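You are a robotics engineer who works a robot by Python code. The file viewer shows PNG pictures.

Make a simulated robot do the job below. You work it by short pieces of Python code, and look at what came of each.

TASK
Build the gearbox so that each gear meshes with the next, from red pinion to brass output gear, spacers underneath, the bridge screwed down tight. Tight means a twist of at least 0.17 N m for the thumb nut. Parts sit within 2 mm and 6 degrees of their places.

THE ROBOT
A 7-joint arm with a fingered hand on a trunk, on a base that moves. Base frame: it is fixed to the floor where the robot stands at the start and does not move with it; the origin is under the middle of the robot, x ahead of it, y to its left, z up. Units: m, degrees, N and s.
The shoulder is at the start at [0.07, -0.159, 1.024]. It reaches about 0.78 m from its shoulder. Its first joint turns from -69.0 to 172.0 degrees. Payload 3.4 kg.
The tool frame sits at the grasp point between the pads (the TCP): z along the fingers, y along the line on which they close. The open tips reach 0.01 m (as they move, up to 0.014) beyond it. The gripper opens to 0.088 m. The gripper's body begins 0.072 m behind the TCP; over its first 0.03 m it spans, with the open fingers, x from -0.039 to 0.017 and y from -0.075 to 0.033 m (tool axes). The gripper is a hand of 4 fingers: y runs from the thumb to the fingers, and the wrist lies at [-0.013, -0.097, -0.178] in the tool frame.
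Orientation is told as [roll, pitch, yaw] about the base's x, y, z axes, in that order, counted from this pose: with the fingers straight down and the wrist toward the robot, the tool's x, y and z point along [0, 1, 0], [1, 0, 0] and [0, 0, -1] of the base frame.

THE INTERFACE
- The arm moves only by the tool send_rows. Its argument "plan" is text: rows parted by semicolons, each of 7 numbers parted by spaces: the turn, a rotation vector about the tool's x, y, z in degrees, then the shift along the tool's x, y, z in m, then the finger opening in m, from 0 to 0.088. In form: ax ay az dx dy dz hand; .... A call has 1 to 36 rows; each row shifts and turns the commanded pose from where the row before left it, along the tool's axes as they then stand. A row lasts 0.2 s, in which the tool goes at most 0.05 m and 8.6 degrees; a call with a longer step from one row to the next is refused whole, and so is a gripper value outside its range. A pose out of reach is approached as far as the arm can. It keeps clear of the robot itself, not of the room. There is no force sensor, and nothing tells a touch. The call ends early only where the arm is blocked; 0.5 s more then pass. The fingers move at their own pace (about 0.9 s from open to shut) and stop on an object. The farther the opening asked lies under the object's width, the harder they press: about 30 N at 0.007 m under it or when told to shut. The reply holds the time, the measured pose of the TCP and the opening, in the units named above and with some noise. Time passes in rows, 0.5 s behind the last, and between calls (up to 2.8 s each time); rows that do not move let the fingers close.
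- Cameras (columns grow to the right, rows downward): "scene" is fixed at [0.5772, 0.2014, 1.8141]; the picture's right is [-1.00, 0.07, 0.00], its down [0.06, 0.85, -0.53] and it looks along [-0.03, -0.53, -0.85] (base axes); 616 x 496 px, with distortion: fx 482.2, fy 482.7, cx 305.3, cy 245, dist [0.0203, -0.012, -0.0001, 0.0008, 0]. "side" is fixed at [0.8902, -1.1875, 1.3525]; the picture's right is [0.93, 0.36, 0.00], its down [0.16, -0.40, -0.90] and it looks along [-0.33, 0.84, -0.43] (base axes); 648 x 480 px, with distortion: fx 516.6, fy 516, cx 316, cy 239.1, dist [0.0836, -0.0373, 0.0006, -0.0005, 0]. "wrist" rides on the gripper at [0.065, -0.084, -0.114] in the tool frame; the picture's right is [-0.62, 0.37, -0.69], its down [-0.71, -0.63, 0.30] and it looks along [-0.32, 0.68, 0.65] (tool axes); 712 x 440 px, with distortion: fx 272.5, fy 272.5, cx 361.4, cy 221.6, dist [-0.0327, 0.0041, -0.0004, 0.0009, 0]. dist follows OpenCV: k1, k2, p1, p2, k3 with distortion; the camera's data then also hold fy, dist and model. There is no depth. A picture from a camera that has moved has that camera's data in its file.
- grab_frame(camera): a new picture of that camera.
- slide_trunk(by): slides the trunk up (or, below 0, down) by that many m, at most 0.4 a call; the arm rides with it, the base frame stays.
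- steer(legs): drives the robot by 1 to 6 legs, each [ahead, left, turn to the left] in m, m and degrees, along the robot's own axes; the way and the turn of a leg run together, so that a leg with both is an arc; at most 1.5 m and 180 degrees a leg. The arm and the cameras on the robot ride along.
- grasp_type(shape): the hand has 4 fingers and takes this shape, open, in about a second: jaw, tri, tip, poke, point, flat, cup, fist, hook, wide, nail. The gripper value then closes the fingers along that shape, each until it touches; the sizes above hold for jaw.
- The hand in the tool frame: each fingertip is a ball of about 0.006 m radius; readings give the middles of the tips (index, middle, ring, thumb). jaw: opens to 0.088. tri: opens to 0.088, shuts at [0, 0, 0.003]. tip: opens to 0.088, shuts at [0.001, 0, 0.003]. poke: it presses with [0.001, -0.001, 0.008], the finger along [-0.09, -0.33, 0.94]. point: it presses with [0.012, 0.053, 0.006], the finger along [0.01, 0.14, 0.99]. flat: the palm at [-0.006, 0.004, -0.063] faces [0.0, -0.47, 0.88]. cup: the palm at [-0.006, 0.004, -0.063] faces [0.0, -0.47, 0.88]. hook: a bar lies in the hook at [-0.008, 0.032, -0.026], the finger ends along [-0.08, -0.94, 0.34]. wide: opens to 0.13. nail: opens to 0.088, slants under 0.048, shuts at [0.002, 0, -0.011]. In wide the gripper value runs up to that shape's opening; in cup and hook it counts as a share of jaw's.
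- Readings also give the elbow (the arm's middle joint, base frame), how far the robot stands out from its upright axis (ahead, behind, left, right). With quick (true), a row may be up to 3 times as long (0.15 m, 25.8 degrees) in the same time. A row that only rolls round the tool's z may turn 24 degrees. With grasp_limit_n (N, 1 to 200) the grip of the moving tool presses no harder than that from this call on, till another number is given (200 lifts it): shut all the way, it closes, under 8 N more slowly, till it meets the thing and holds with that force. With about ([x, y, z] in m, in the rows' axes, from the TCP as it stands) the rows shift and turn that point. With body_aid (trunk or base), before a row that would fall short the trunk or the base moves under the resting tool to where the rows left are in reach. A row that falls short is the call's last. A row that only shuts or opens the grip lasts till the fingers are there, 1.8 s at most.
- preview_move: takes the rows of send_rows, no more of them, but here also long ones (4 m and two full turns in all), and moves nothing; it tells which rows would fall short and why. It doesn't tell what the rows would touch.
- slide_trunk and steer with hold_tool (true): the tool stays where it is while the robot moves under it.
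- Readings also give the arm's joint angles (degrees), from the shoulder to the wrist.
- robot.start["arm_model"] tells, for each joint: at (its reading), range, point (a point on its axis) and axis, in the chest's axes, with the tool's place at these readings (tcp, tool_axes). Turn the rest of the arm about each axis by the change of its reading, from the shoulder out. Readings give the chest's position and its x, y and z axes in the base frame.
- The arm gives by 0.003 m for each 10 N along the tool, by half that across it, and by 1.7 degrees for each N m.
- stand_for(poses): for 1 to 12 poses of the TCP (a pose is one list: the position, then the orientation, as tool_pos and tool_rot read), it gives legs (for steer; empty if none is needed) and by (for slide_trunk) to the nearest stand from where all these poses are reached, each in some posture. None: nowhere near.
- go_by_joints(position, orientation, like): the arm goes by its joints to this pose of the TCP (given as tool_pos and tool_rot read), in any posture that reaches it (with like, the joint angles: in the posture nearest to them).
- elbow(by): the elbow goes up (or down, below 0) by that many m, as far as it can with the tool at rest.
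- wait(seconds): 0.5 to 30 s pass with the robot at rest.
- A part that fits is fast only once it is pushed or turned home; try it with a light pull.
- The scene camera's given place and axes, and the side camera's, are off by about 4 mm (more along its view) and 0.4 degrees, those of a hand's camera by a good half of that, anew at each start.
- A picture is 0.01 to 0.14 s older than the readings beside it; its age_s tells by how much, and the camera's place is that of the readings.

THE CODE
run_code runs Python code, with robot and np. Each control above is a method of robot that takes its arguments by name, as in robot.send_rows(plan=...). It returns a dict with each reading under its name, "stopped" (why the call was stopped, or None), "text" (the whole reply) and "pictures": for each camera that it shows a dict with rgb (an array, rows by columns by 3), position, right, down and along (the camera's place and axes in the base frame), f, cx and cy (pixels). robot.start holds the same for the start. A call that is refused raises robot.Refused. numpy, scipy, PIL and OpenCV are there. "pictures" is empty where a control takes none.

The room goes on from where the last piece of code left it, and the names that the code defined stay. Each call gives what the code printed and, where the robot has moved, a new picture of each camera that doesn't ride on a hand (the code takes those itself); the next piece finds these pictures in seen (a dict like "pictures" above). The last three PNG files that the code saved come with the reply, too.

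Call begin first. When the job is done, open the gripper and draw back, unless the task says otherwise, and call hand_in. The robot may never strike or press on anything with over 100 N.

Request:
begin()

```text
The code runs in /workdir/runs/start0.
time: 0.0
tool_pos: [0.3998, -0.0656, 1.2132]
tool_rot: [0.1, 0.1, 0.0]
finger_gap: 0.0875
shape: jaw
fingertips: [[0.0053, 0.05, 0.0024], [-0.0092, 0.0502, 0.003], [-0.0227, 0.0499, -0.0002], [0.0004, -0.0496, 0.0012]]
joint angles: [155.8, 35.1, 79.0, 90.7, 113.5, 95.7, -125.6]
elbow: [0.1762, -0.2966, 1.2445]
trunk travel left (down, up): [-0.646, 0.194]
robot x, y, heading: [-0.0013, 0.0027, -0.2]
stands out: [0.463, 0.225, 0.222, 0.368]
chest position: [0.0011, -0.0016, 1.0241]
chest axes: [[1.0, 0.0, -0.0002], [0.0, 1.0, 0.001], [0.0002, -0.001, 1.0]]
at 0 s; pictures: scene, side
```

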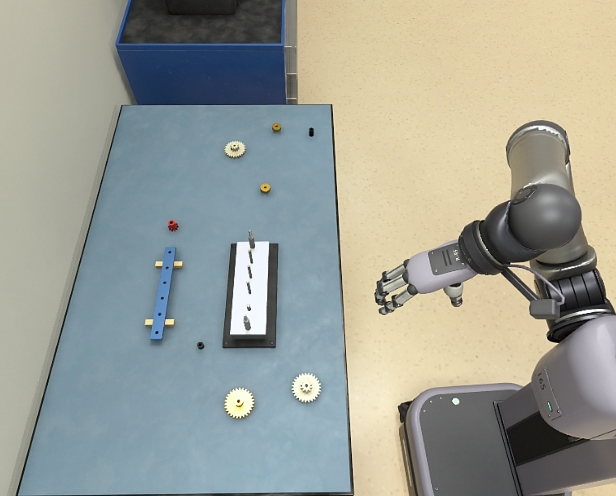

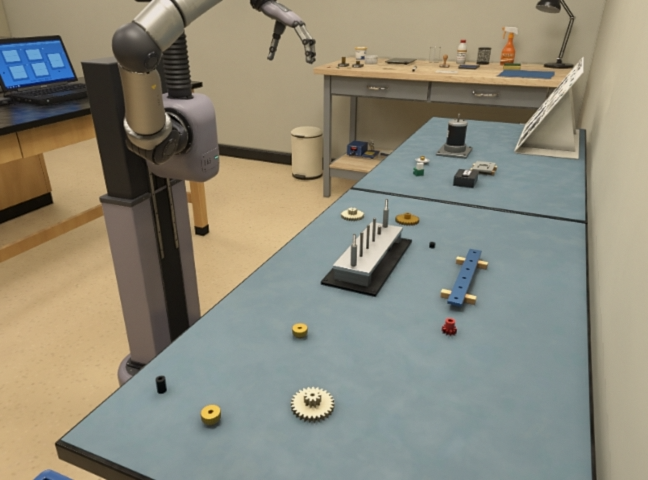

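```python
import cv2, json
from PIL import Image
s=robot.start
print({k:v for k,v in s.items() if k not in('pictures','text')})
for c,p in s['pictures'].items():
    print(c,{k:v for k,v in p.items() if k!='rgb'})
def crop(rgb,box,sc,name):
    im=Image.fromarray(rgb).crop(box)
    im=im.resize((int(im.width*sc),int(im.height*sc)),Image.BICUBIC); im.save(name)
crop(s['pictures']['scene']['rgb'],(120,100,350,440),4,'a.png')
crop(s['pictures']['side']['rgb'],(130,170,520,450),3.5,'b.png')
w=robot.grab_frame(camera='wrist')
print(w['text'])
Image.fromarray(w['pictures']['wrist']['rgb']).save('c.png')
```

```text
{'stopped': None, 'time': 0.0, 'tool_pos': [0.3998, -0.0656, 1.2132], 'tool_rot': [0.1, 0.1, 0.0], 'finger_gap': 0.0875, 'shape': 'jaw', 'fingertips': [[0.0053, 0.05, 0.0024], [-0.0092, 0.0502, 0.003], [-0.0227, 0.0499, -0.0002], [0.0004, -0.0496, 0.0012]], 'joint angles': [155.8, 35.1, 79.0, 90.7, 113.5, 95.7, -125.6], 'elbow': [0.1762, -0.2966, 1.2445], 'trunk travel left (down, up)': [-0.646, 0.194], 'robot x, y, heading': [-0.0013, 0.0027, -0.2], 'stands out': [0.463, 0.225, 0.222, 0.368], 'chest position': [0.0011, -0.0016, 1.0241], 'chest axes': [[1.0, 0.0, -0.0002], [0.0, 1.0, 0.001], [0.0002, -0.001, 1.0]], 'arm_model': {'at': [155.85, 35.14, 78.97, 90.66, 113.49, 95.74, -125.58], 'range': [[-66.0, 170.0], [-23.0, 147.0], [-147.0, 147.0], [2.0, 144.0], [-164.0, 164.0], [-115.0, 115.0], [-172.0, 172.0]], 'point': [[0.0698, -0.0911, 0.0004], [0.0698, -0.1577, 0.0005], [0.0978, -0.206, 0.0631], [0.1749, -0.2955, 0.2218], [0.2222, -0.236, 0.2833], [0.302, -0.075, 0.3683], [0.3351, -0.075, 0.3244]], 'axis': [[0.0, -1.0, 0.001], [0.9126, -0.0004, -0.409], [0.3344, -0.5747, 0.7469], [-0.8507, 0.157, 0.5017], [0.4017, 0.8097, 0.4277], [-0.6501, 0.5811, -0.4896], [0.6016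, -0.0001, -0.7988]], 'slides': [False, False, False, False, False, False, False], 'tcp': [0.3988, -0.0625, 0.1905], 'tool_axes': [[-0.0006, 1.0, -0.0006], [1.0, 0.0006, -0.0003], [-0.0003, -0.0006, -1.0]]}}
scene {'position': array([0.5772, 0.2014, 1.8141]), 'right': array([-0.9978,  0.0662,  0.    ]), 'down': array([ 0.0563,  0.8483, -0.5265]), 'along': array([-0.0348, -0.5253, -0.8502]), 'f': 482.2, 'cx': 305.3, 'cy': 245.0, 'fy': 482.7, 'dist': array([ 0.0203, -0.012 , -0.0001,  0.0008,  0.    ]), 'model': 'radial', 'age_s': 0.12}
wrist {'position': array([ 3.1640e-01, -9.0000e-04,  1.3283e+00]), 'right': array([ 0.3693, -0.62  ,  0.6923]), 'down': array([-0.6292, -0.715 , -0.3047]), 'along': array([ 0.6839, -0.3231, -0.6541]), 'f': 272.5, 'cx': 361.4, 'cy': 221.6, 'fy': 272.5, 'dist': array([-0.0327,  0.0041, -0.0004,  0.0009,  0.    ]), 'model': 'radial', 'age_s': 0.106}
side {'position': array([ 0.8902, -1.1875,  1.3525]), 'right': array([0.9327, 0.3606, 0.    ]), 'down': array([ 0.1553, -0.4016, -0.9025]), 'along': array([-0.3255,  0.8418, -0.4306]), 'f': 516.6, 'cx': 316.0, 'cy': 239.1, 'fy': 516.0, 'dist': array([ 0.0836, -0.0373,  0.0006, -0.0005,  0.    ]), 'model': 'radial', 'age_s': 0.116}
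taken
at 0 s; pictures: a.png, b.png, c.png
```

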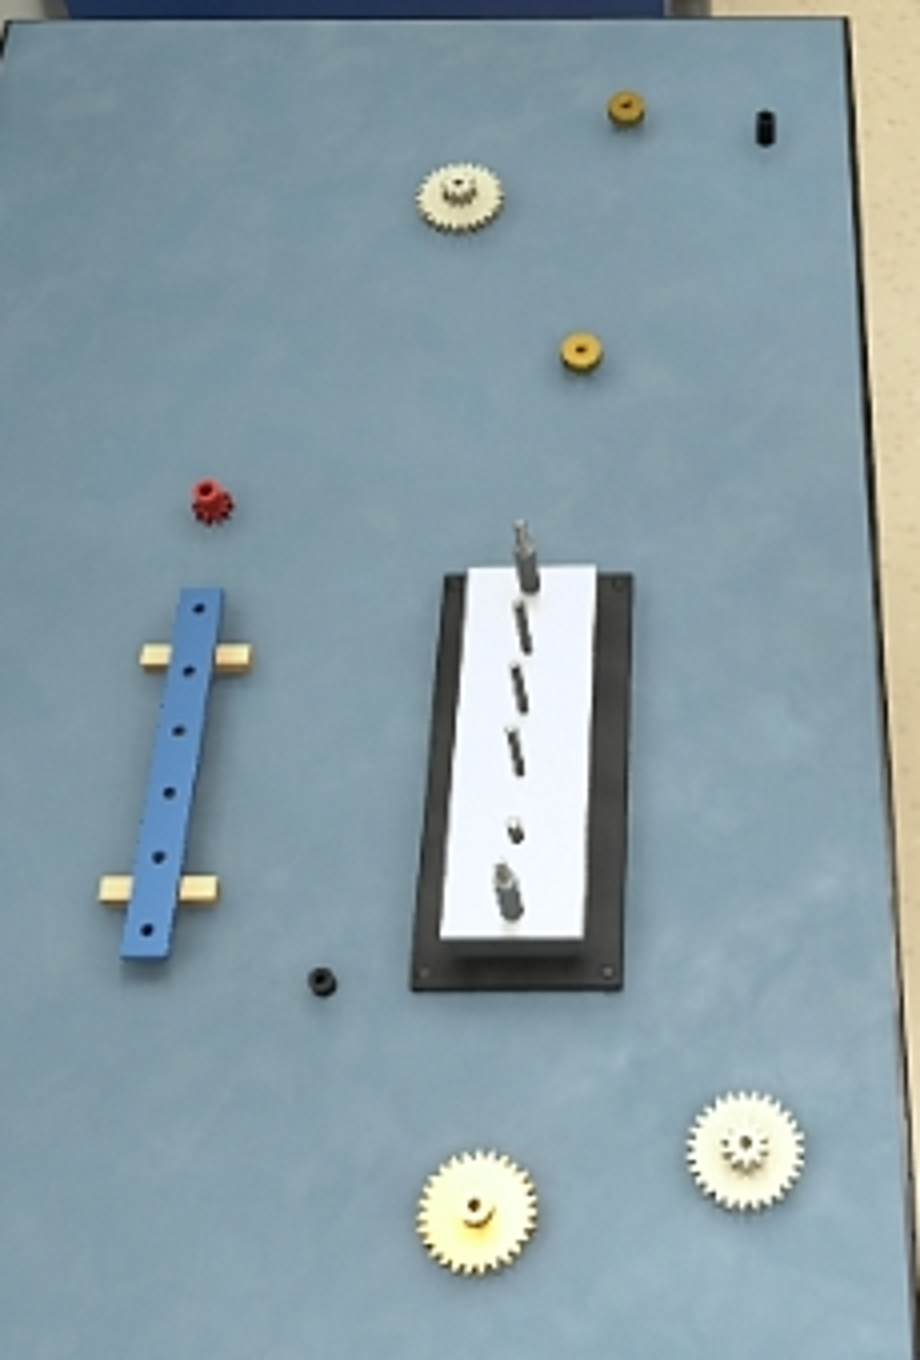

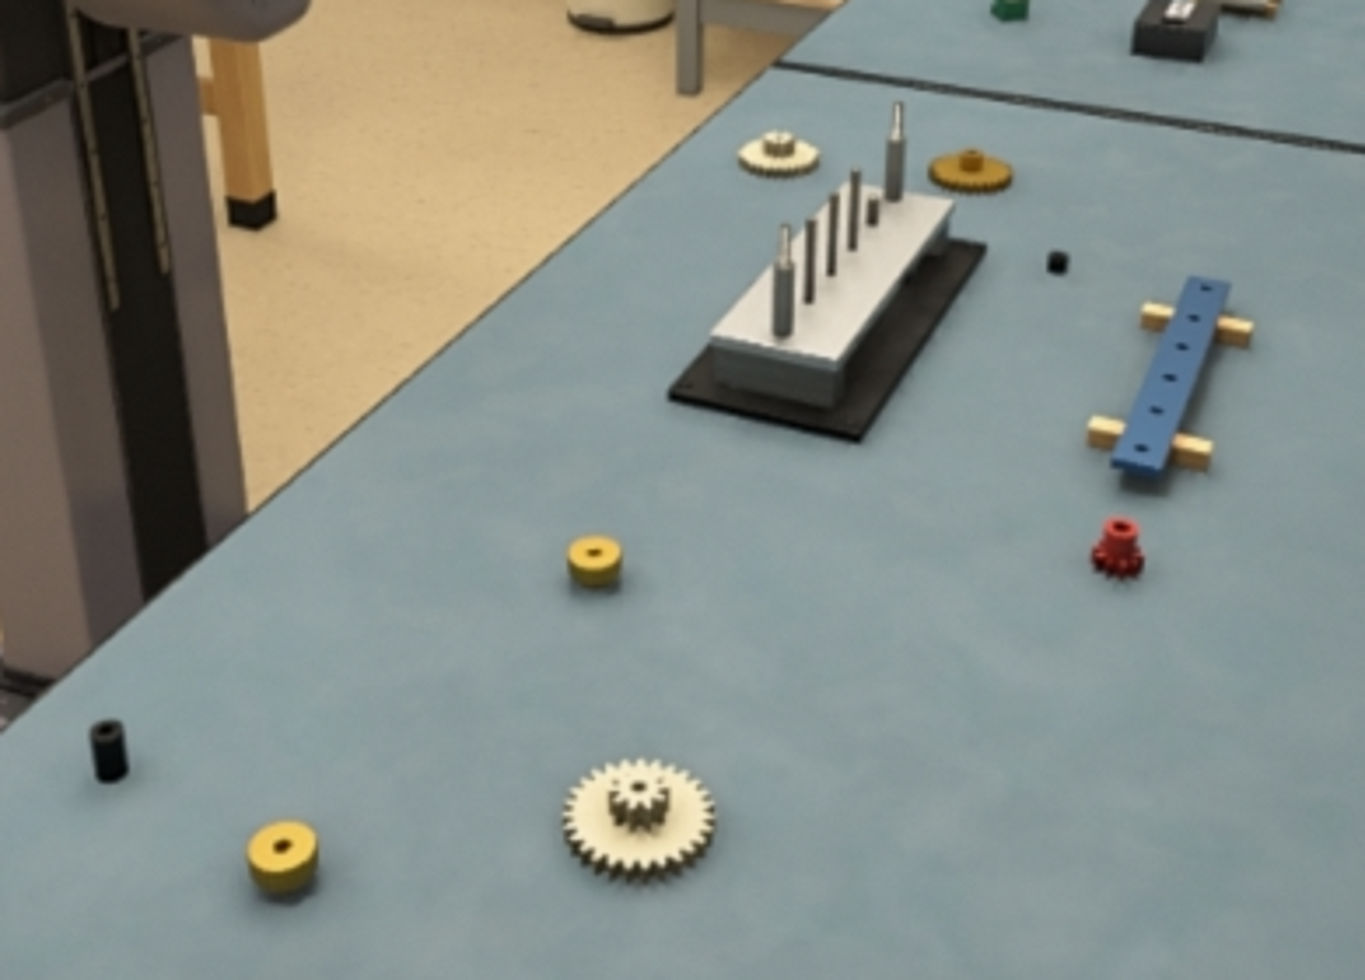

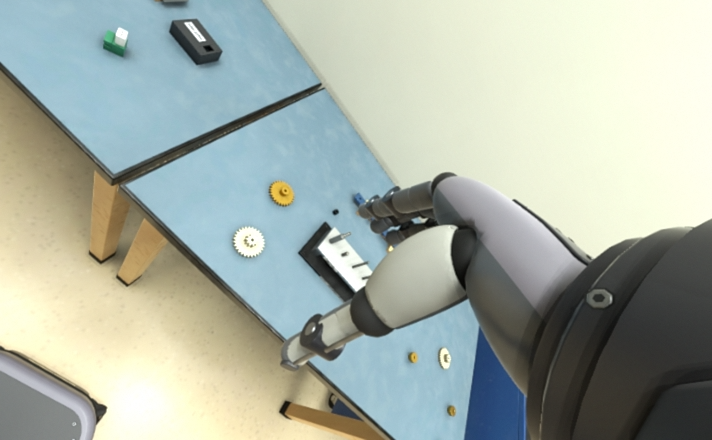

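```python
from scipy.spatial.transform import Rotation as Rot
np.set_printoptions(precision=4,suppress=True,linewidth=150)
def Kof(p): return np.array([[p['f'],0,p['cx']],[0,p.get('fy',p['f']),p['cy']],[0,0,1.]])
def Rof(p): return np.array([p['right'],p['down'],p['along']]).T
def ray(p,uv):
    n=cv2.undistortPoints(np.array(uv,float).reshape(1,1,2),Kof(p),np.array(p['dist'],float)).ravel()
    d=Rof(p)@np.array([n[0],n[1],1.]); return np.array(p['position']),d/np.linalg.norm(d)
def proj(p,X):
    X=np.array(X,float).reshape(-1,3)
    Xc=(X-p['position'])@Rof(p)
    uv,_=cv2.projectPoints(Xc,np.zeros(3),np.zeros(3),Kof(p),np.array(p['dist'],float))
    return uv.reshape(-1,2)
def tri(obs):
    A=np.zeros((3,3));b=np.zeros(3);rs=[]
    for p,uv in obs:
        o,d=ray(p,uv);M=np.eye(3)-np.outer(d,d);A+=M;b+=M@o;rs.append((o,M))
    X=np.linalg.solve(A,b)
    return X,[round(float(np.linalg.norm(M@(X-o))),4) for o,M in rs]
def onz(p,uv,z):
    o,d=ray(p,uv);return o+d*(z-o[2])/d[2]
SC0=s['pictures']['scene'];SD0=s['pictures']['side']
a=lambda x,y:(120+(x+.5)/4-.5,100+(y+.5)/4-.5)
b=lambda x,y:(130+(x+.5)/3.5-.5,170+(y+.5)/3.5-.5)
pts={'nutA':((581,350),(594,552)),'nutB':((626,104),(283,846)),'spL':((766,116),(107,728)),'gW1':((458,184),(639,787)),'red':((206,489),(1121,526)),
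'spS':((320,978),(1058,256)),'gW2':((745,1143),(779,135)),'brass':((474,1206),(971,153)),
'postR_top':((520,523),(786,228)),'postR_bot':((529,588),(783,332)),'postL_top':((502,864),(898,104)),'postL_bot':((512,912),(893,198)),
's3top':((519,604),(811,220)),'s3bot':((527,652),(809,301)),'s2top':((515,665),(834,196)),'s2bot':((523,711),(831,273)),'s1top':((511,729),(856,171)),'s1bot':((519,773),(852,248)),'mtop':((514,824),(873,200)),
'br0':((198,608),(1141,448)),'br1':((188,670),(1156,411)),'br2':((178,730),(1169,378)),'br3':((169,793),(1182,346)),'br4':((158,857),(1193,317)),'br5':((147,930),(1205,288)),
'platec':((468,568),(838,361)),'platec2':((596,566),(712,337)),'basec':((445,574),(860,436)),'basec2':((633,574),(669,395))}
P0={}
for k,(u,v) in pts.items():
    X,e=tri([(SC0,a(*u)),(SD0,b(*v))]);P0[k]=X;print(k,X,e)
print(tri([(SC0,(331,104.5)),(SD0,(57,443))]))
```

```text
nutA [ 0.6235 -0.5589  0.8703] [0.0045, 0.0045]
nutB [ 0.5891 -0.7673  0.8721] [0.0037, 0.0037]
spL [ 0.4964 -0.7433  0.8787] [0.0032, 0.0032]
gW1 [ 0.7003 -0.6975  0.876 ] [0.0046, 0.0046]
red [ 0.8441 -0.4614  0.8786] [0.005, 0.005]
spS [ 0.7656 -0.1613  0.8658] [0.0048, 0.0048]
gW2 [ 0.5544 -0.0607  0.8763] [0.0047, 0.0047]
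brass [ 0.6851 -0.0395  0.8747] [0.0047, 0.0047]
postR_top [ 0.6539 -0.3734  0.9576] [0.0043, 0.0043]
postR_bot [ 0.6543 -0.3712  0.8956] [0.005, 0.005]
postL_top [ 0.6636 -0.178   0.9572] [0.0042, 0.0042]
postL_bot [ 0.6647 -0.1788  0.8955] [0.0046, 0.0046]
s3top [ 0.6556 -0.3312  0.9443] [0.0046, 0.0046]
s3bot [ 0.6561 -0.3303  0.8949] [0.0046, 0.0046]
s2top [ 0.6579 -0.2947  0.9438] [0.0046, 0.0046]
s2bot [ 0.6583 -0.2936  0.8955] [0.0048, 0.0048]
s1top [ 0.6601 -0.2573  0.9443] [0.0045, 0.0045]
s1bot [ 0.6605 -0.2568  0.8953] [0.0049, 0.0049]
mtop [ 0.6621 -0.2202  0.911 ] [0.0045, 0.0045]
br0 [ 0.8433 -0.3824  0.8742] [0.0051, 0.0051]
br1 [ 0.8457 -0.3425  0.8738] [0.0051, 0.0051]
br2 [ 0.8478 -0.3051  0.8739] [0.0052, 0.0052]
br3 [ 0.8497 -0.2671  0.8741] [0.0047, 0.0047]
br4 [ 0.8517 -0.23    0.8743] [0.005, 0.005]
br5 [ 0.8539 -0.1897  0.8739] [0.0047, 0.0047]
platec [ 0.6889 -0.3876  0.8938] [0.0047, 0.0047]
platec2 [ 0.6179 -0.385   0.8925] [0.0037, 0.0037]
basec [ 0.7065 -0.4044  0.8622] [0.0044, 0.0044]
basec2 [ 0.5984 -0.3986  0.8602] [0.0034, 0.0034]
(array([ 0.4313, -0.8592,  0.8538]), [0.0028, 0.0028])
at 0 s; pictures: none, as the robot has not moved
```

```python
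import time
R0=np.array([[0,1,0],[1,0,0],[0,0,-1.]]).T
def Rrpy(r): return Rot.from_euler('xyz',r,degrees=True).as_matrix()@R0
def rpyR(R): return Rot.from_matrix(R@R0.T).as_euler('xyz',degrees=True)
for i in range(6):
    r=robot.wait(seconds=0.5);print(r['time'],r['tool_pos'],r['tool_rot'],r['robot x, y, heading'],r['chest position'],r['joint angles'],r['finger_gap'])
print(r.keys())
print(w.keys())
for nm,ps in {'box':[[0.66,-0.18,0.93,0,0,0],[0.66,-0.37,0.93,0,0,0],[0.66,-0.28,1.02,0,0,0]],'bridge':[[0.85,-0.28,0.87,0,0,0],[0.66,-0.28,1.0,0,0,0]],'red':[[0.845,-0.46,0.87,0,0,0]],'far':[[0.59,-0.77,0.86,0,0,0],[0.7,-0.7,0.86,0,0,0],[0.5,-0.74,0.86,0,0,0]],
  'all':[[0.66,-0.18,0.93,0,0,0],[0.85,-0.28,0.87,0,0,0],[0.845,-0.46,0.87,0,0,0],[0.59,-0.77,0.86,0,0,0],[0.7,-0.7,0.86,0,0,0],[0.5,-0.74,0.86,0,0,0],[0.555,-0.06,0.86,0,0,0],[0.685,-0.04,0.86,0,0,0]]}.items():
    print(nm,robot.stand_for(poses=ps)['text'])
for uv in [(403,410),(420,392),(500,385),(410,470)]:
    print([onz(SC0,uv,z) for z in (0.15,0.3)])
for uv in [(331,104.5),(352,494),(122,105),(18,494)]: print(onz(SC0,uv,0.855))
```

```text
0.5 [0.4001, -0.0658, 1.2127] [0.1, 0.2, 0.0] [-0.0013, 0.0027, -0.2] [0.0011, -0.0016, 1.0241] [155.8, 35.2, 78.9, 90.7, 113.5, 95.7, -125.6] 0.0875
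1.0 [0.4001, -0.0659, 1.2127] [0.1, 0.2, 0.0] [-0.0013, 0.0027, -0.2] [0.0011, -0.0016, 1.0241] [155.8, 35.2, 78.9, 90.7, 113.5, 95.7, -125.6] 0.0875
1.5 [0.4001, -0.0659, 1.2127] [0.1, 0.2, 0.0] [-0.0013, 0.0027, -0.2] [0.0011, -0.0016, 1.0241] [155.8, 35.2, 78.9, 90.7, 113.5, 95.7, -125.6] 0.0875
2.0 [0.4001, -0.0659, 1.2127] [0.1, 0.2, 0.0] [-0.0013, 0.0027, -0.2] [0.0011, -0.0016, 1.0241] [155.8, 35.2, 78.9, 90.7, 113.5, 95.7, -125.6] 0.0875
2.5 [0.4001, -0.0658, 1.2127] [0.1, 0.2, 0.0] [-0.0013, 0.0027, -0.2] [0.0011, -0.0016, 1.0241] [155.8, 35.2, 78.9, 90.7, 113.5, 95.7, -125.6] 0.0875
3.1 [0.4001, -0.0659, 1.2127] [0.1, 0.2, 0.0] [-0.0013, 0.0027, -0.2] [0.0011, -0.0016, 1.0241] [155.8, 35.2, 78.9, 90.7, 113.5, 95.7, -125.6] 0.0875
dict_keys(['stopped', 'text', 'time', 'tool_pos', 'tool_rot', 'finger_gap', 'shape', 'fingertips', 'joint angles', 'elbow', 'trunk travel left (down, up)', 'robot x, y, heading', 'stands out', 'chest position', 'chest axes', 'pictures'])
dict_keys(['stopped', 'text', 'taken', 'pictures'])
box legs: [[0.075, -0.075, 0.0]]
by: 0.0
bridge legs: [[0.225, -0.075, 0.0]]
by: 0.0
red legs: [[0.225, -0.225, 0.0]]
by: 0.0
far legs: [[0.225, -0.225, 0.0]]
by: 0.0
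all legs: [[0.225, -0.225, 0.0]]
by: 0.0
[array([ 0.2264, -0.1588,  0.15  ]), array([ 0.2581, -0.1263,  0.3   ])]
[array([ 0.1584, -0.2139,  0.15  ]), array([ 0.1961, -0.1764,  0.3   ])]
[array([-0.119 , -0.2201,  0.15  ]), array([-0.0563, -0.1821,  0.3   ])]
[array([0.2365, 0.0228, 0.15  ]), array([0.2672, 0.0389, 0.3   ])]
[ 0.4339 -0.8554  0.855 ]
[0.49  0.13  0.855]
[ 1.0266 -0.8917  0.855 ]
[1.0781 0.0902 0.855 ]
at 3 s; pictures: scene, side
```

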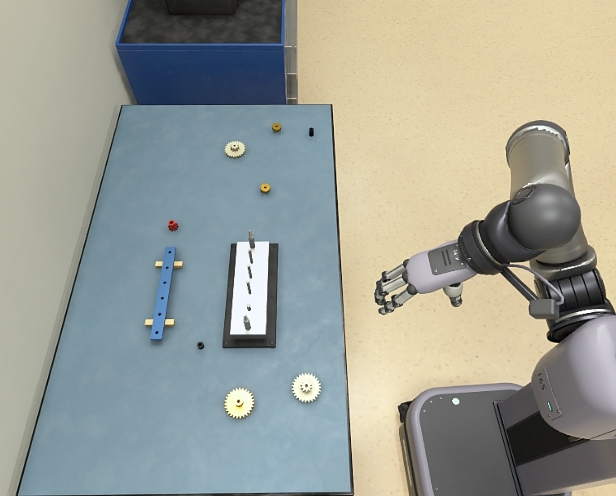

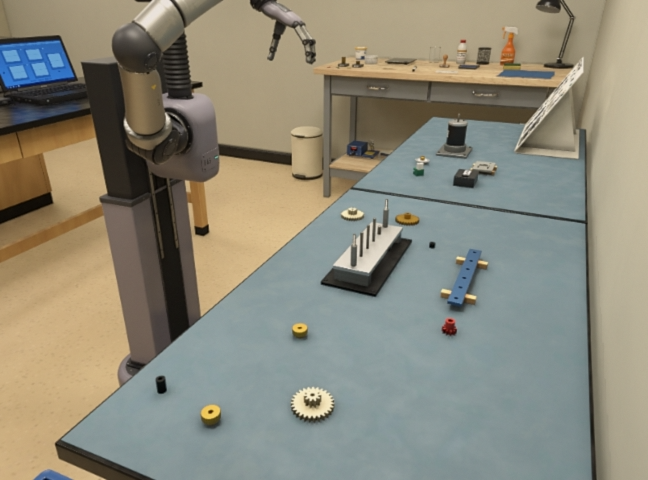

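```python
r=robot.steer(legs=[[0,-0.225,0],[0.2,0,0]]);print(r['text'])
w=robot.grab_frame(camera='wrist');Image.fromarray(w['pictures']['wrist']['rgb']).save('c.png')
```

```text
time: 6.3
tool_pos: [0.6018, -0.2913, 1.2138]
tool_rot: [0.2, 0.2, -0.1]
finger_gap: 0.0875
shape: jaw
fingertips: [[0.0053, 0.05, 0.0024], [-0.0092, 0.0502, 0.003], [-0.0227, 0.0499, -0.0002], [0.0004, -0.0496, 0.0012]]
joint angles: [155.9, 35.2, 79.0, 90.7, 113.5, 95.8, -125.6]
elbow: [0.376, -0.5222, 1.2449]
trunk travel left (down, up): [-0.646, 0.194]
robot x, y, heading: [0.2017, -0.2266, -0.2]
stands out: [0.464, 0.229, 0.245, 0.368]
chest position: [0.2025, -0.2251, 1.0241]
chest axes: [[1.0, -0.0015, -0.0008], [0.0015, 1.0, 0.001], [0.0008, -0.001, 1.0]]
at 6 s; pictures: scene, side, c.png
```

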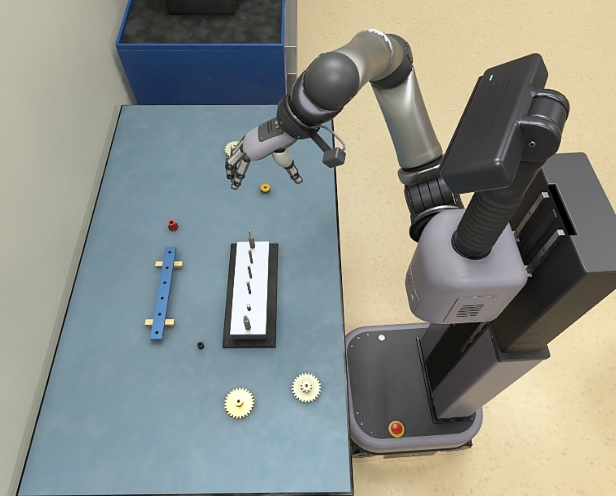

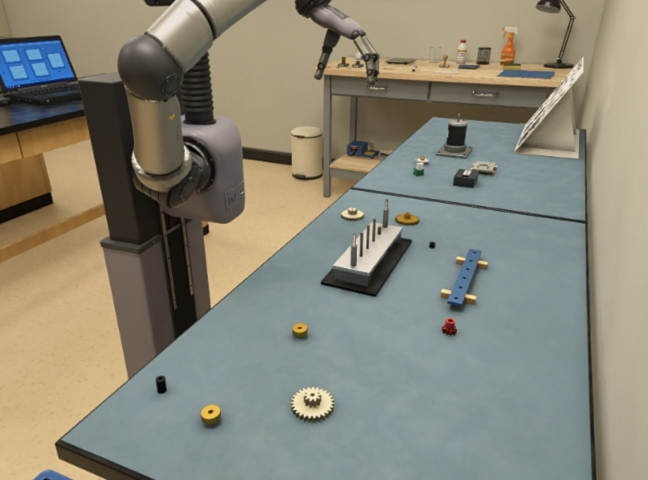

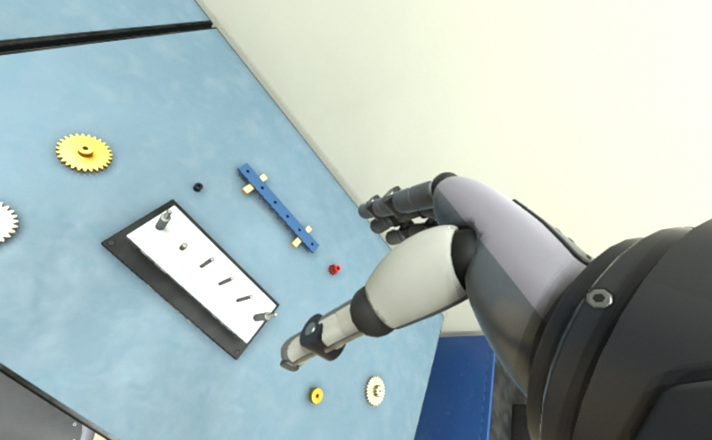

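```python
import pickle,os
class S: pass
st=S(); st.p=np.array(r['tool_pos']); st.R=Rrpy(r['tool_rot']); st.g=0.088; st.last=r
SHOTS=[]
def rows_to(p0,Ra,p1,Rb,g0,g1,step=0.025,astep=6.,n=None):
    rv=Rot.from_matrix(Ra.T@Rb).as_rotvec()
    if n is None: n=max(1,int(np.ceil(np.linalg.norm(p1-p0)/step-1e-9)),int(np.ceil(np.degrees(np.linalg.norm(rv))/astep-1e-9)))
    rows=[];R=Ra.copy();dR=Rot.from_rotvec(rv/n).as_matrix()
    for i in range(n):
        d=R.T@((p1-p0)/n)
        rows.append(list(np.degrees(rv/n))+list(d)+[g0+(g1-g0)*(i+1)/n]);R=R@dR
    return rows
def fmt(rows): return '; '.join(' '.join('%.6f'%v for v in r) for r in rows)
def show(r,tag=''):
    print(tag,'t',r['time'],'pos',r['tool_pos'],'rot',r['tool_rot'],'gap',r['finger_gap'],'err mm',np.round((np.array(r['tool_pos'])-st.p)*1000,1),'q',r['joint angles'],'STOP '+str(r['stopped']) if r['stopped'] else '')
def send(rows,**kw):
    for i in range(0,len(rows),36):
        r=robot.send_rows(plan=fmt(rows[i:i+36]),**kw); st.last=r
        if r['stopped']: print('STOPPED',r['text']); break
    return r
def go(p=None,rpy=None,g=None,step=0.025,astep=6.,n=None,R=None,hold=0,quiet=False,**kw):
    p=st.p.copy() if p is None else np.array(p,float)
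    if R is None: R=st.R if rpy is None else Rrpy(rpy)
    g=st.g if g is None else g
    rows=rows_to(st.p,st.R,p,R,g,g,step,astep,n)+[[0]*6+[g]]*hold
    r=send(rows,**kw); st.p=p;st.R=R;st.g=g
    if not quiet or r['stopped']: show(r)
    if r['stopped']:
        st.p=np.array(r['tool_pos']);st.R=Rrpy(r['tool_rot']); raise RuntimeError('stopped')
    return r
def prev(p,rpy):
    rows=rows_to(st.p,st.R,np.array(p,float),Rrpy(rpy),st.g,st.g,0.05,8.5)
    return robot.preview_move(plan=fmt(rows))['text']
def shot(name=None,cam='wrist',box=None,sc=2):
    p=robot.grab_frame(camera=cam)['pictures'][cam]; p=dict(p)
    p['tp']=np.array(st.last['tool_pos']);p['tR']=Rrpy(st.last['tool_rot']);p['cp']=st.p.copy();p['cR']=st.R.copy();p['tips']=np.array(st.last['fingertips']);p['q']=st.last['joint angles']
    SHOTS.append(p);p['id']=len(SHOTS)-1
    if name: crop(p['rgb'],box or (0,0,p['rgb'].shape[1],p['rgb'].shape[0]),sc,name)
    return p
def shape(sh):
    r=robot.grasp_type(shape=sh);st.last=r;st.g=0.088;print(r['shape'],r['fingertips'],r['finger_gap']);return r
for sh in ['tri','tip','nail']:
    shape(sh)
    for g in (0.06,0.03,0.02,0.012):
        r=go(g=g,quiet=True);print(g,r['finger_gap'],r['fingertips'],r['tool_pos'])
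    shot(sh+'.png',box=(200,120,520,400),sc=3)
```

```text
tri [[0.0068, 0.0476, 0.0021], [-0.0072, 0.0496, 0.0029], [-0.0207, -0.0057, -0.0424], [0.0004, -0.0496, 0.0012]] 0.0863
0.06 0.0614 [[0.0067, 0.0347, 0.0033], [-0.0065, 0.0358, 0.0028], [-0.0208, -0.0062, -0.0458], [0.0001, -0.0371, 0.003]] [0.601, -0.2905, 1.2144]
0.03 0.03 [[0.0072, 0.0213, 0.0036], [-0.0076, 0.0205, 0.0024], [-0.0208, -0.0062, -0.0458], [0.0002, -0.0212, 0.0028]] [0.6002, -0.2891, 1.2136]
0.02 0.0204 [[0.0063, 0.0159, 0.0032], [-0.0062, 0.0163, 0.0033], [-0.021, -0.0059, -0.0469], [0.0003, -0.0159, 0.0019]] [0.6002, -0.2892, 1.2137]
0.012 0.0119 [[0.0078, 0.0113, 0.0032], [-0.0068, 0.0119, 0.0036], [-0.021, -0.0059, -0.0469], [0.0005, -0.0115, 0.0024]] [0.6002, -0.2892, 1.2137]
tip [[0.002, 0.045, 0.0023], [-0.0068, -0.0044, -0.0369], [-0.021, -0.0059, -0.0469], [0.0003, -0.0493, 0.0009]] 0.0783
0.06 0.0584 [[0.0002, 0.0349, 0.0031], [-0.0068, -0.0026, -0.039], [-0.0214, -0.0056, -0.0458], [0.0, -0.0373, 0.0022]] [0.6002, -0.2891, 1.2137]
0.03 0.0297 [[-0.0001, 0.02, 0.003], [-0.0068, -0.0026, -0.039], [-0.0214, -0.0056, -0.0458], [0.0006, -0.0216, 0.0017]] [0.6002, -0.2892, 1.2137]
0.02 0.0192 [[0.0002, 0.0166, 0.0038], [-0.0073, -0.0027, -0.0401], [-0.0214, -0.0056, -0.0458], [0.0006, -0.0164, 0.0014]] [0.6002, -0.2892, 1.2137]
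0.012 0.0108 [[0.0009, 0.0112, 0.0032], [-0.0071, -0.0037, -0.0383], [-0.0214, -0.0056, -0.0458], [-0.0002, -0.011, 0.0026]] [0.6002, -0.2892, 1.2137]
nail [[0.0, 0.0461, 0.0033], [-0.0071, -0.0037, -0.0383], [-0.0214, -0.0056, -0.0458], [-0.0004, -0.0492, 0.0013]] 0.0793
0.06 0.0625 [[0.0005, 0.0267, -0.0037], [-0.0066, -0.0032, -0.0419], [-0.0199, -0.0045, -0.0484], [0.0006, -0.0278, -0.0017]] [0.6002, -0.2892, 1.2137]
0.03 0.0295 [[0.0013, 0.0212, -0.0101], [-0.0072, -0.0028, -0.041], [-0.0213, -0.0061, -0.046], [0.001, -0.0222, -0.0121]] [0.6002, -0.2892, 1.2137]
0.02 0.0214 [[0.0021, 0.0162, -0.0112], [-0.0064, -0.0034, -0.04], [-0.0213, -0.0061, -0.046], [0.0018, -0.0169, -0.0119]] [0.6002, -0.2892, 1.2137]
0.012 0.0107 [[0.0021, 0.012, -0.0114], [-0.0064, -0.0034, -0.04], [-0.0217, -0.0061, -0.0471], [0.0027, -0.012, -0.0113]] [0.6002, -0.2892, 1.2137]
at 26 s; pictures: scene, side, tri.png, tip.png, nail.png
```

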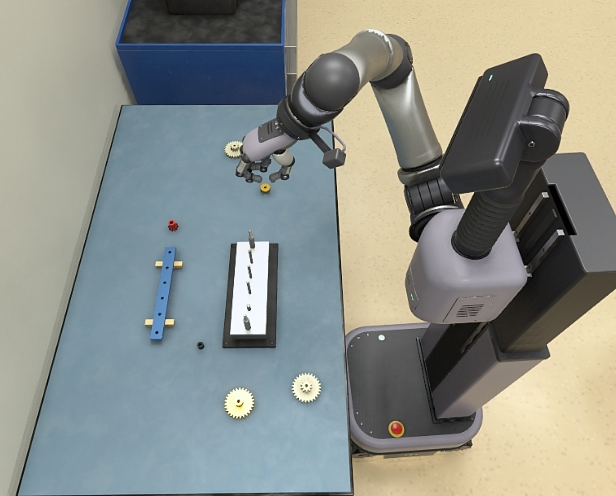

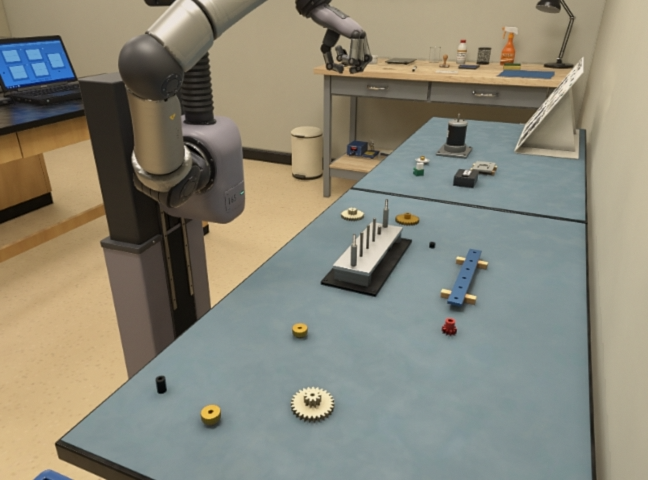

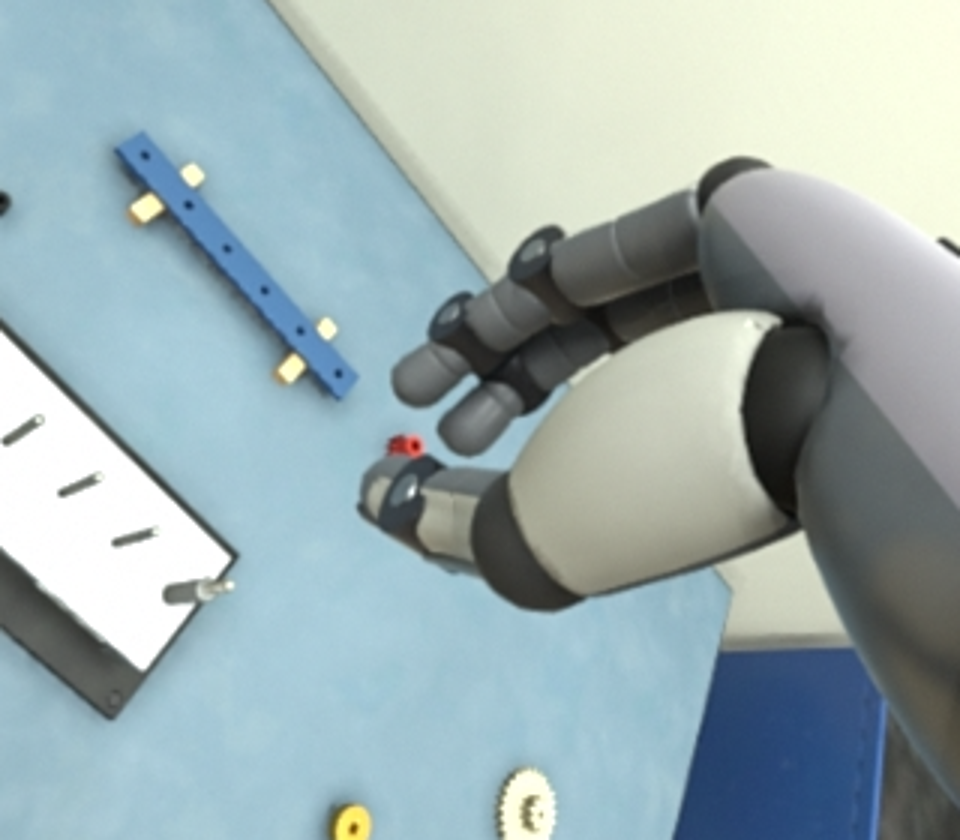

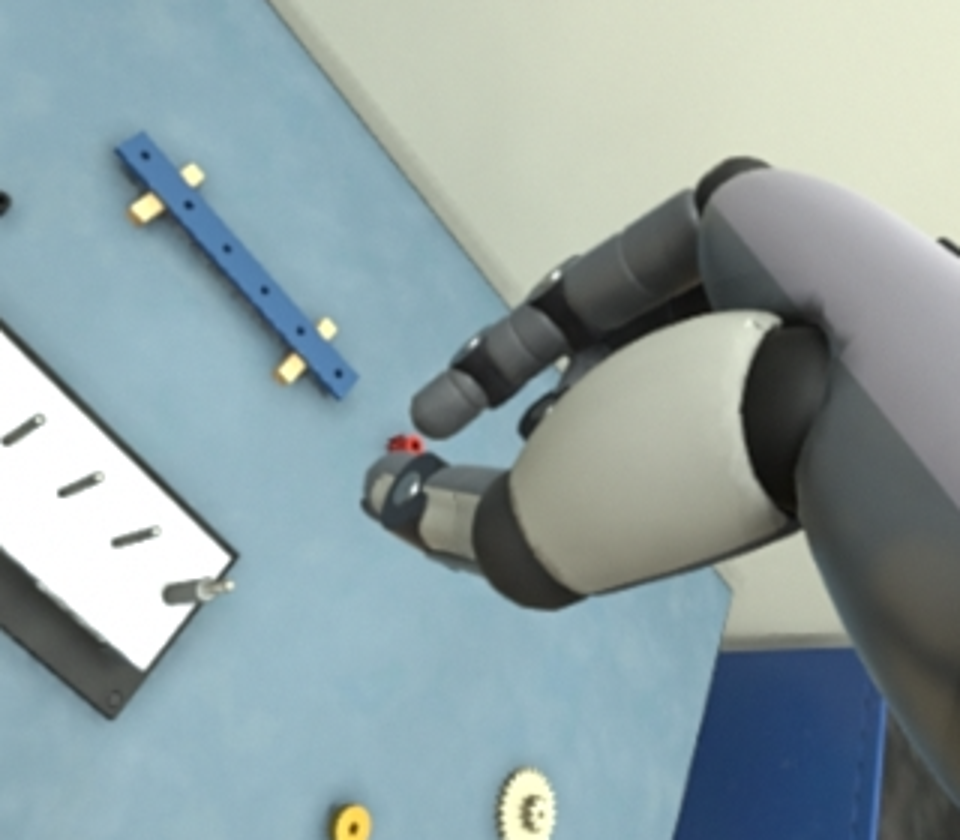

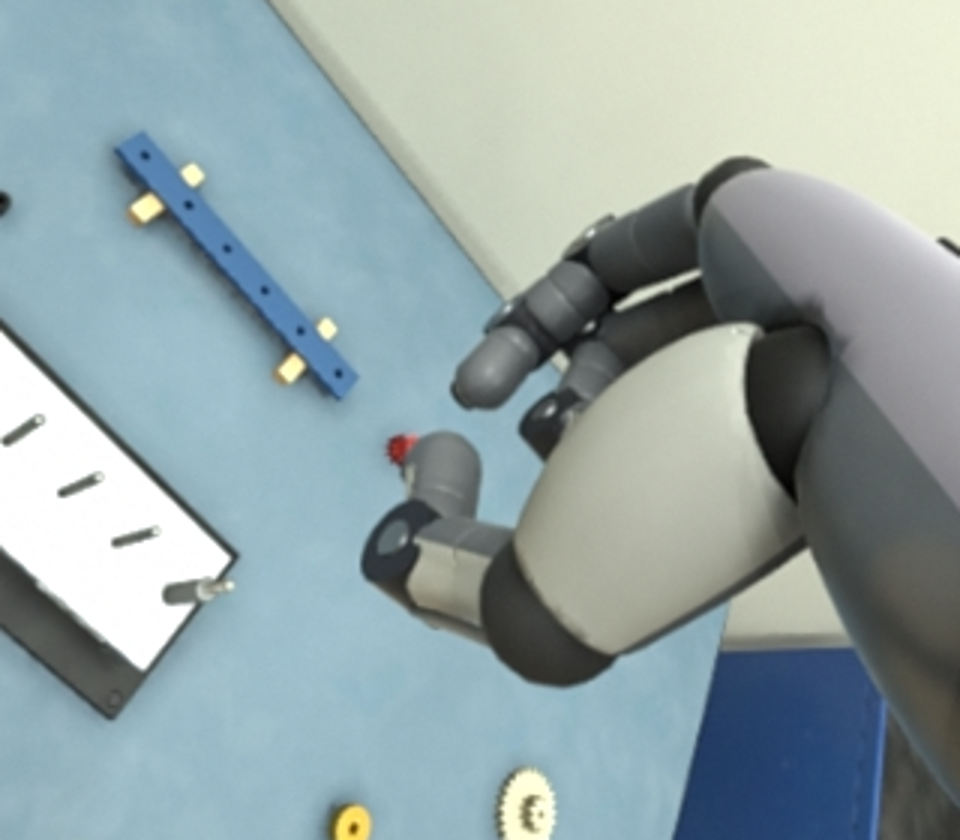

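```python
shape('tri')
r=go([0.62,-0.28,1.04],[0,0,0])
print(r['text'])
p=shot('a.png')
for y in (-90,-60,-30,30,60,90,120):
    print(y,prev([0.66,-0.28,0.96],[0,0,y]))
```

```text
tri [[0.0078, 0.0488, 0.0035], [-0.0084, 0.045, 0.0043], [-0.0217, -0.0061, -0.0471], [0.0011, -0.048, 0.002]] 0.0811
 t 28.8 pos [0.6189, -0.2778, 1.0415] rot [0.2, 0.1, -0.1] gap 0.0821 err mm [-1.1  2.2  1.5] q [146.6, 43.4, 69.9, 121.1, 99.0, 77.3, -105.8] 
time: 28.8
tool_pos: [0.6189, -0.2778, 1.0415]
tool_rot: [0.2, 0.1, -0.1]
finger_gap: 0.0821
shape: tri
fingertips: [[0.0077, 0.0463, 0.002], [-0.0068, 0.0495, 0.0029], [-0.0217, -0.0061, -0.0471], [0.0005, -0.0502, 0.0007]]
joint angles: [146.6, 43.4, 69.9, 121.1, 99.0, 77.3, -105.8]
elbow: [0.4042, -0.555, 1.203]
joints allow a turn about the tool's z of: [140.0, -50.0]
trunk travel left (down, up): [-0.646, 0.194]
robot x, y, heading: [0.2019, -0.2266, -0.2]
stands out: [0.481, 0.23, 0.245, 0.402]
chest position: [0.2022, -0.2252, 1.0241]
chest axes: [[1.0, -0.0016, -0.0003], [0.0016, 1.0, 0.0011], [0.0003, -0.0011, 1.0]]
-90 every row is in reach
fingertips at the last pose, as now bent (base frame): [[0.666, -0.326, 0.957], [0.652, -0.329, 0.957], [0.638, -0.273, 1.007], [0.659, -0.229, 0.959]]
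-60 every row is in reach
fingertips at the last pose, as now bent (base frame): [[0.689, -0.316, 0.958], [0.678, -0.326, 0.958], [0.638, -0.284, 1.007], [0.634, -0.236, 0.959]]
-30 every row is in reach
fingertips at the last pose, as now bent (base frame): [[0.703, -0.296, 0.958], [0.699, -0.31, 0.958], [0.643, -0.294, 1.007], [0.616, -0.254, 0.959]]
30 every row is in reach
fingertips at the last pose, as now bent (base frame): [[0.696, -0.249, 0.957], [0.706, -0.26, 0.957], [0.664, -0.3, 1.007], [0.616, -0.304, 0.959]]
60 would fall short: row 8 (row 8: joint 7 at its end (1 is at the shoulder); short by 0.009 m and 6.0 degrees; another posture of the arm reaches the last pose; with body_aid the robot looks for a place from which the rows are in reach)
fingertips at the last pose, as now bent (base frame): [[0.676, -0.235, 0.957], [0.69, -0.239, 0.957], [0.674, -0.295, 1.007], [0.634, -0.322, 0.959]]
90 would fall short: row 8, 9, 10, 11 (row 8: joint 7 at its end (1 is at the shoulder); short by 0.007 m and 8.0 degrees; another posture of the arm reaches the last pose; with body_aid the robot looks for a place from which the rows are in reach)
fingertips at the last pose, as now bent (base frame): [[0.652, -0.232, 0.957], [0.666, -0.229, 0.957], [0.68, -0.285, 1.007], [0.659, -0.329, 0.959]]
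120 would fall short: row 8, 9, 10, 11, 12, 13, 14, 15 (row 8: joint 7 at its end (1 is at the shoulder); short by 0.005 m and 7.0 degrees; another posture of the arm reaches the last pose; with body_aid the robot looks for a place from which the rows are in reach)
fingertips at the last pose, as now bent (base frame): [[0.63, -0.242, 0.958], [0.64, -0.232, 0.958], [0.68, -0.273, 1.008], [0.684, -0.322, 0.96]]
at 29 s; pictures: scene, side, a.png
```

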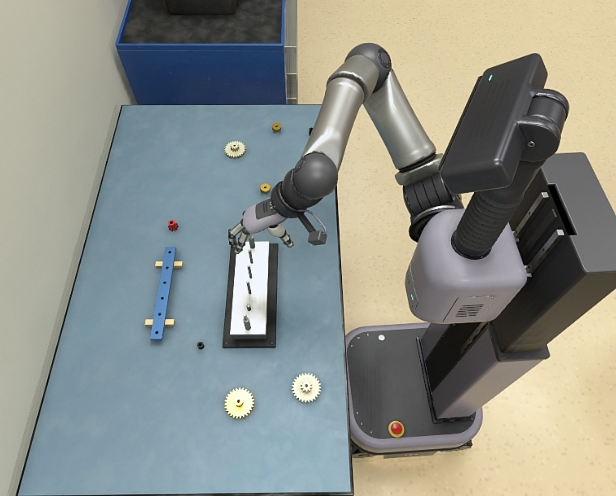

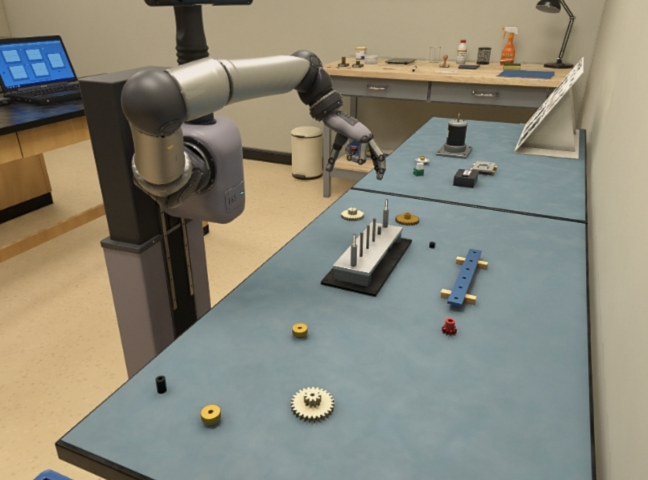

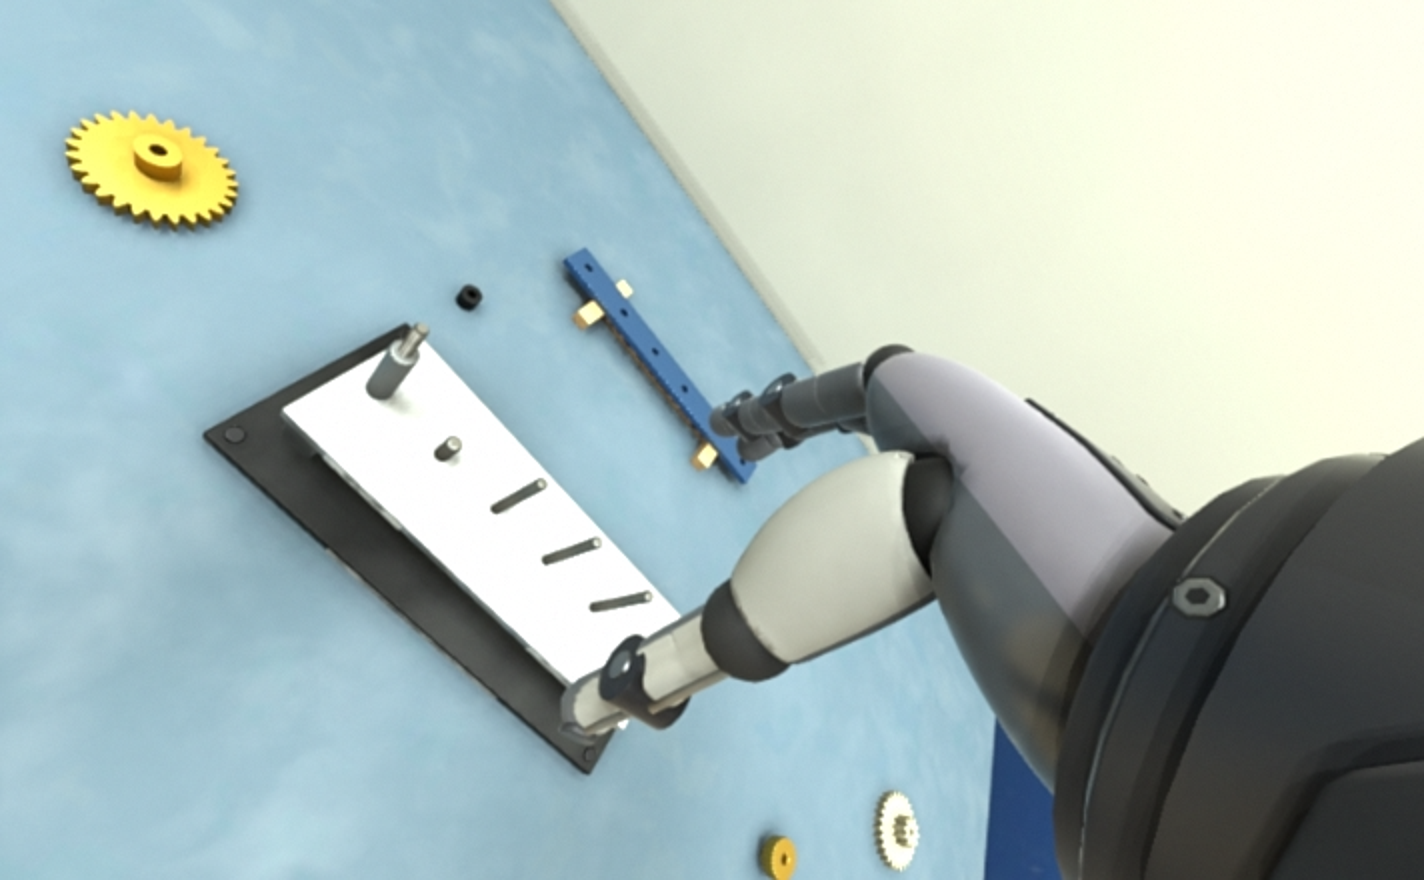

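```python
go(g=0.004,quiet=True)
SV=[]
for p_,rp in [([0.66,-0.28,1.0],[0,0,0]),([0.66,-0.35,0.995],[0,0,0]),([0.66,-0.22,0.995],[0,0,0]),([0.72,-0.28,0.995],[0,0,30]),([0.66,-0.33,1.0],[0,0,35]),([0.67,-0.30,1.0],[0,0,-40]),([0.66,-0.25,1.0],[0,0,-80]),([0.66,-0.36,1.0],[0,0,-80]),([0.68,-0.33,1.0],[0,0,-115]),([0.70,-0.30,1.05],[0,20,-20]),([0.66,-0.33,1.03],[-15,0,0]),([0.62,-0.33,1.0],[0,-15,0])]:
    go(p_,rp,hold=2);SV.append(shot())
def sheet(ims,name,cols=3,sc=1):
    ims=[np.array(i) for i in ims]
    h=max(i.shape[0] for i in ims);w=max(i.shape[1] for i in ims)
    rows=(len(ims)+cols-1)//cols;A=np.zeros((rows*h,cols*w,3),np.uint8)
    for k,i in enumerate(ims):A[(k//cols)*h:(k//cols)*h+i.shape[0],(k%cols)*w:(k%cols)*w+i.shape[1]]=i
    im=Image.fromarray(A)
    if sc!=1: im=im.resize((int(im.width*sc),int(im.height*sc)),Image.BICUBIC)
    im.save(name)
sheet([p['rgb'] for p in SV[:6]],'a.png',2);sheet([p['rgb'] for p in SV[6:]],'b.png',2)
for p in SV: print(p['tR'].T@(p['position']-p['tp']),(p['tR'].T@Rof(p)).ravel(),p['age_s'])
```

```text
t 35.6 pos [0.6609, -0.2777, 1.0006] rot [0.1, 0.2, -0.1] gap 0.0042 err mm [0.9 2.3 0.6] q [140.3, 41.2, 65.3, 118.1, 91.7, 71.4, -105.6] 
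 t 36.9 pos [0.6603, -0.3494, 0.9949] rot [-0.1, -0.1, 0.1] gap 0.0042 err mm [ 0.3  0.6 -0.1] q [142.7, 54.9, 61.3, 121.7, 89.4, 72.0, -115.5] 
 t 38.6 pos [0.6613, -0.2189, 0.9943] rot [-0.2, 0.0, 0.0] gap 0.0042 err mm [ 1.3  1.1 -0.7] q [138.7, 29.1, 67.0, 113.3, 93.0, 70.5, -98.5] 
 t 40.2 pos [0.7213, -0.2781, 0.9955] rot [-0.2, -0.2, 30.1] gap 0.0042 err mm [1.3 1.9 0.5] q [128.3, 43.8, 69.5, 102.8, 100.5, 58.0, -151.0] 
 t 41.8 pos [0.659, -0.3281, 0.9996] rot [-0.2, -0.3, 35.1] gap 0.0042 err mm [-1.   1.9 -0.4] q [133.1, 59.7, 70.2, 116.5, 103.2, 62.1, -158.0] 
 t 45.0 pos [0.6687, -0.2972, 0.9998] rot [0.1, 0.0, -40.2] gap 0.0042 err mm [-1.3  2.8 -0.2] q [140.5, 29.4, 62.7, 109.5, 95.8, 90.6, -71.3] 
 t 47.0 pos [0.6593, -0.2495, 1.0008] rot [-0.1, 0.1, -80.0] gap 0.0042 err mm [-0.7  0.5  0.8] q [141.6, 5.3, 54.7, 87.7, 120.6, 102.1, -42.3] 
 t 48.6 pos [0.6588, -0.3586, 1.0009] rot [0.0, 0.2, -79.9] gap 0.0042 err mm [-1.2  1.4  0.9] q [147.1, 22.9, 47.6, 100.9, 112.1, 99.1, -48.3] 
 t 51.0 pos [0.6795, -0.3295, 1.0002] rot [-0.2, -0.1, -115.0] gap 0.0042 err mm [-0.5  0.5  0.2] q [141.1, 5.3, 37.5, 75.8, 134.9, 108.0, -30.0] 
 t 54.9 pos [0.6998, -0.299, 1.0505] rot [-0.1, 19.8, -19.9] gap 0.0042 err mm [-0.2  1.   0.5] q [140.8, 27.5, 59.2, 84.4, 117.7, 85.9, -114.5] 
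 t 56.7 pos [0.6577, -0.329, 1.0308] rot [-15.0, -0.2, -0.1] gap 0.0042 err mm [-2.3  1.   0.8] q [151.9, 37.7, 56.0, 115.6, 95.6, 76.8, -117.7] 
 t 58.1 pos [0.6196, -0.3283, 1.0004] rot [-0.2, -15.3, 0.1] gap 0.0042 err mm [-0.4  1.7  0.4] q [152.7, 57.9, 56.9, 141.2, 74.1, 70.7, -96.0] 
[ 0.0627 -0.0837 -0.1149] [-0.6205 -0.7149 -0.3219  0.3678 -0.6281  0.6857 -0.6925  0.3071  0.6527] 0.114
[ 0.0649 -0.0827 -0.1154] [-0.6207 -0.713  -0.3264  0.3683 -0.6325  0.6813 -0.6923  0.3026  0.6552] 0.118
[ 0.0642 -0.0825 -0.1155] [-0.6209 -0.7134 -0.3248  0.3692 -0.6316  0.6818 -0.6914  0.3034  0.6555] 0.122
[ 0.0632 -0.0842 -0.1143] [-0.6219 -0.7134 -0.3228  0.3677 -0.6302  0.6838 -0.6914  0.3066  0.6543] 0.093
[ 0.0636 -0.082  -0.1143] [-0.6197 -0.7145 -0.3246  0.3692 -0.6305  0.6827 -0.6925  0.3033  0.6546] 0.098
[ 0.0644 -0.0817 -0.1146] [-0.6207 -0.714  -0.3239  0.3682 -0.6302  0.6837 -0.6923  0.3052  0.6539] 0.123
[ 0.0656 -0.0829 -0.1133] [-0.6204 -0.714  -0.3243  0.367  -0.6298  0.6846 -0.6931  0.3058  0.6528] 0.095
[ 0.0651 -0.0836 -0.1149] [-0.6194 -0.7152 -0.3238  0.3688 -0.6291  0.6842 -0.693   0.3043  0.6535] 0.1
[ 0.0649 -0.0833 -0.1154] [-0.6208 -0.7152 -0.321   0.3712 -0.6288  0.6832 -0.6905  0.305   0.656 ] 0.123
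[ 0.0634 -0.0834 -0.1154] [-0.6195 -0.7144 -0.3253  0.3671 -0.63    0.6843 -0.6939  0.3046  0.6526] 0.1
[ 0.0639 -0.0812 -0.1129] [-0.6186 -0.7162 -0.3231  0.3704 -0.6285  0.6838 -0.6928  0.3034  0.6541] 0.122
[ 0.065  -0.0831 -0.1146] [-0.6188 -0.7159 -0.3232  0.3697 -0.6286  0.6843 -0.6931  0.304   0.6536] 0.093
at 58 s; pictures: scene, side, a.png, b.png
```

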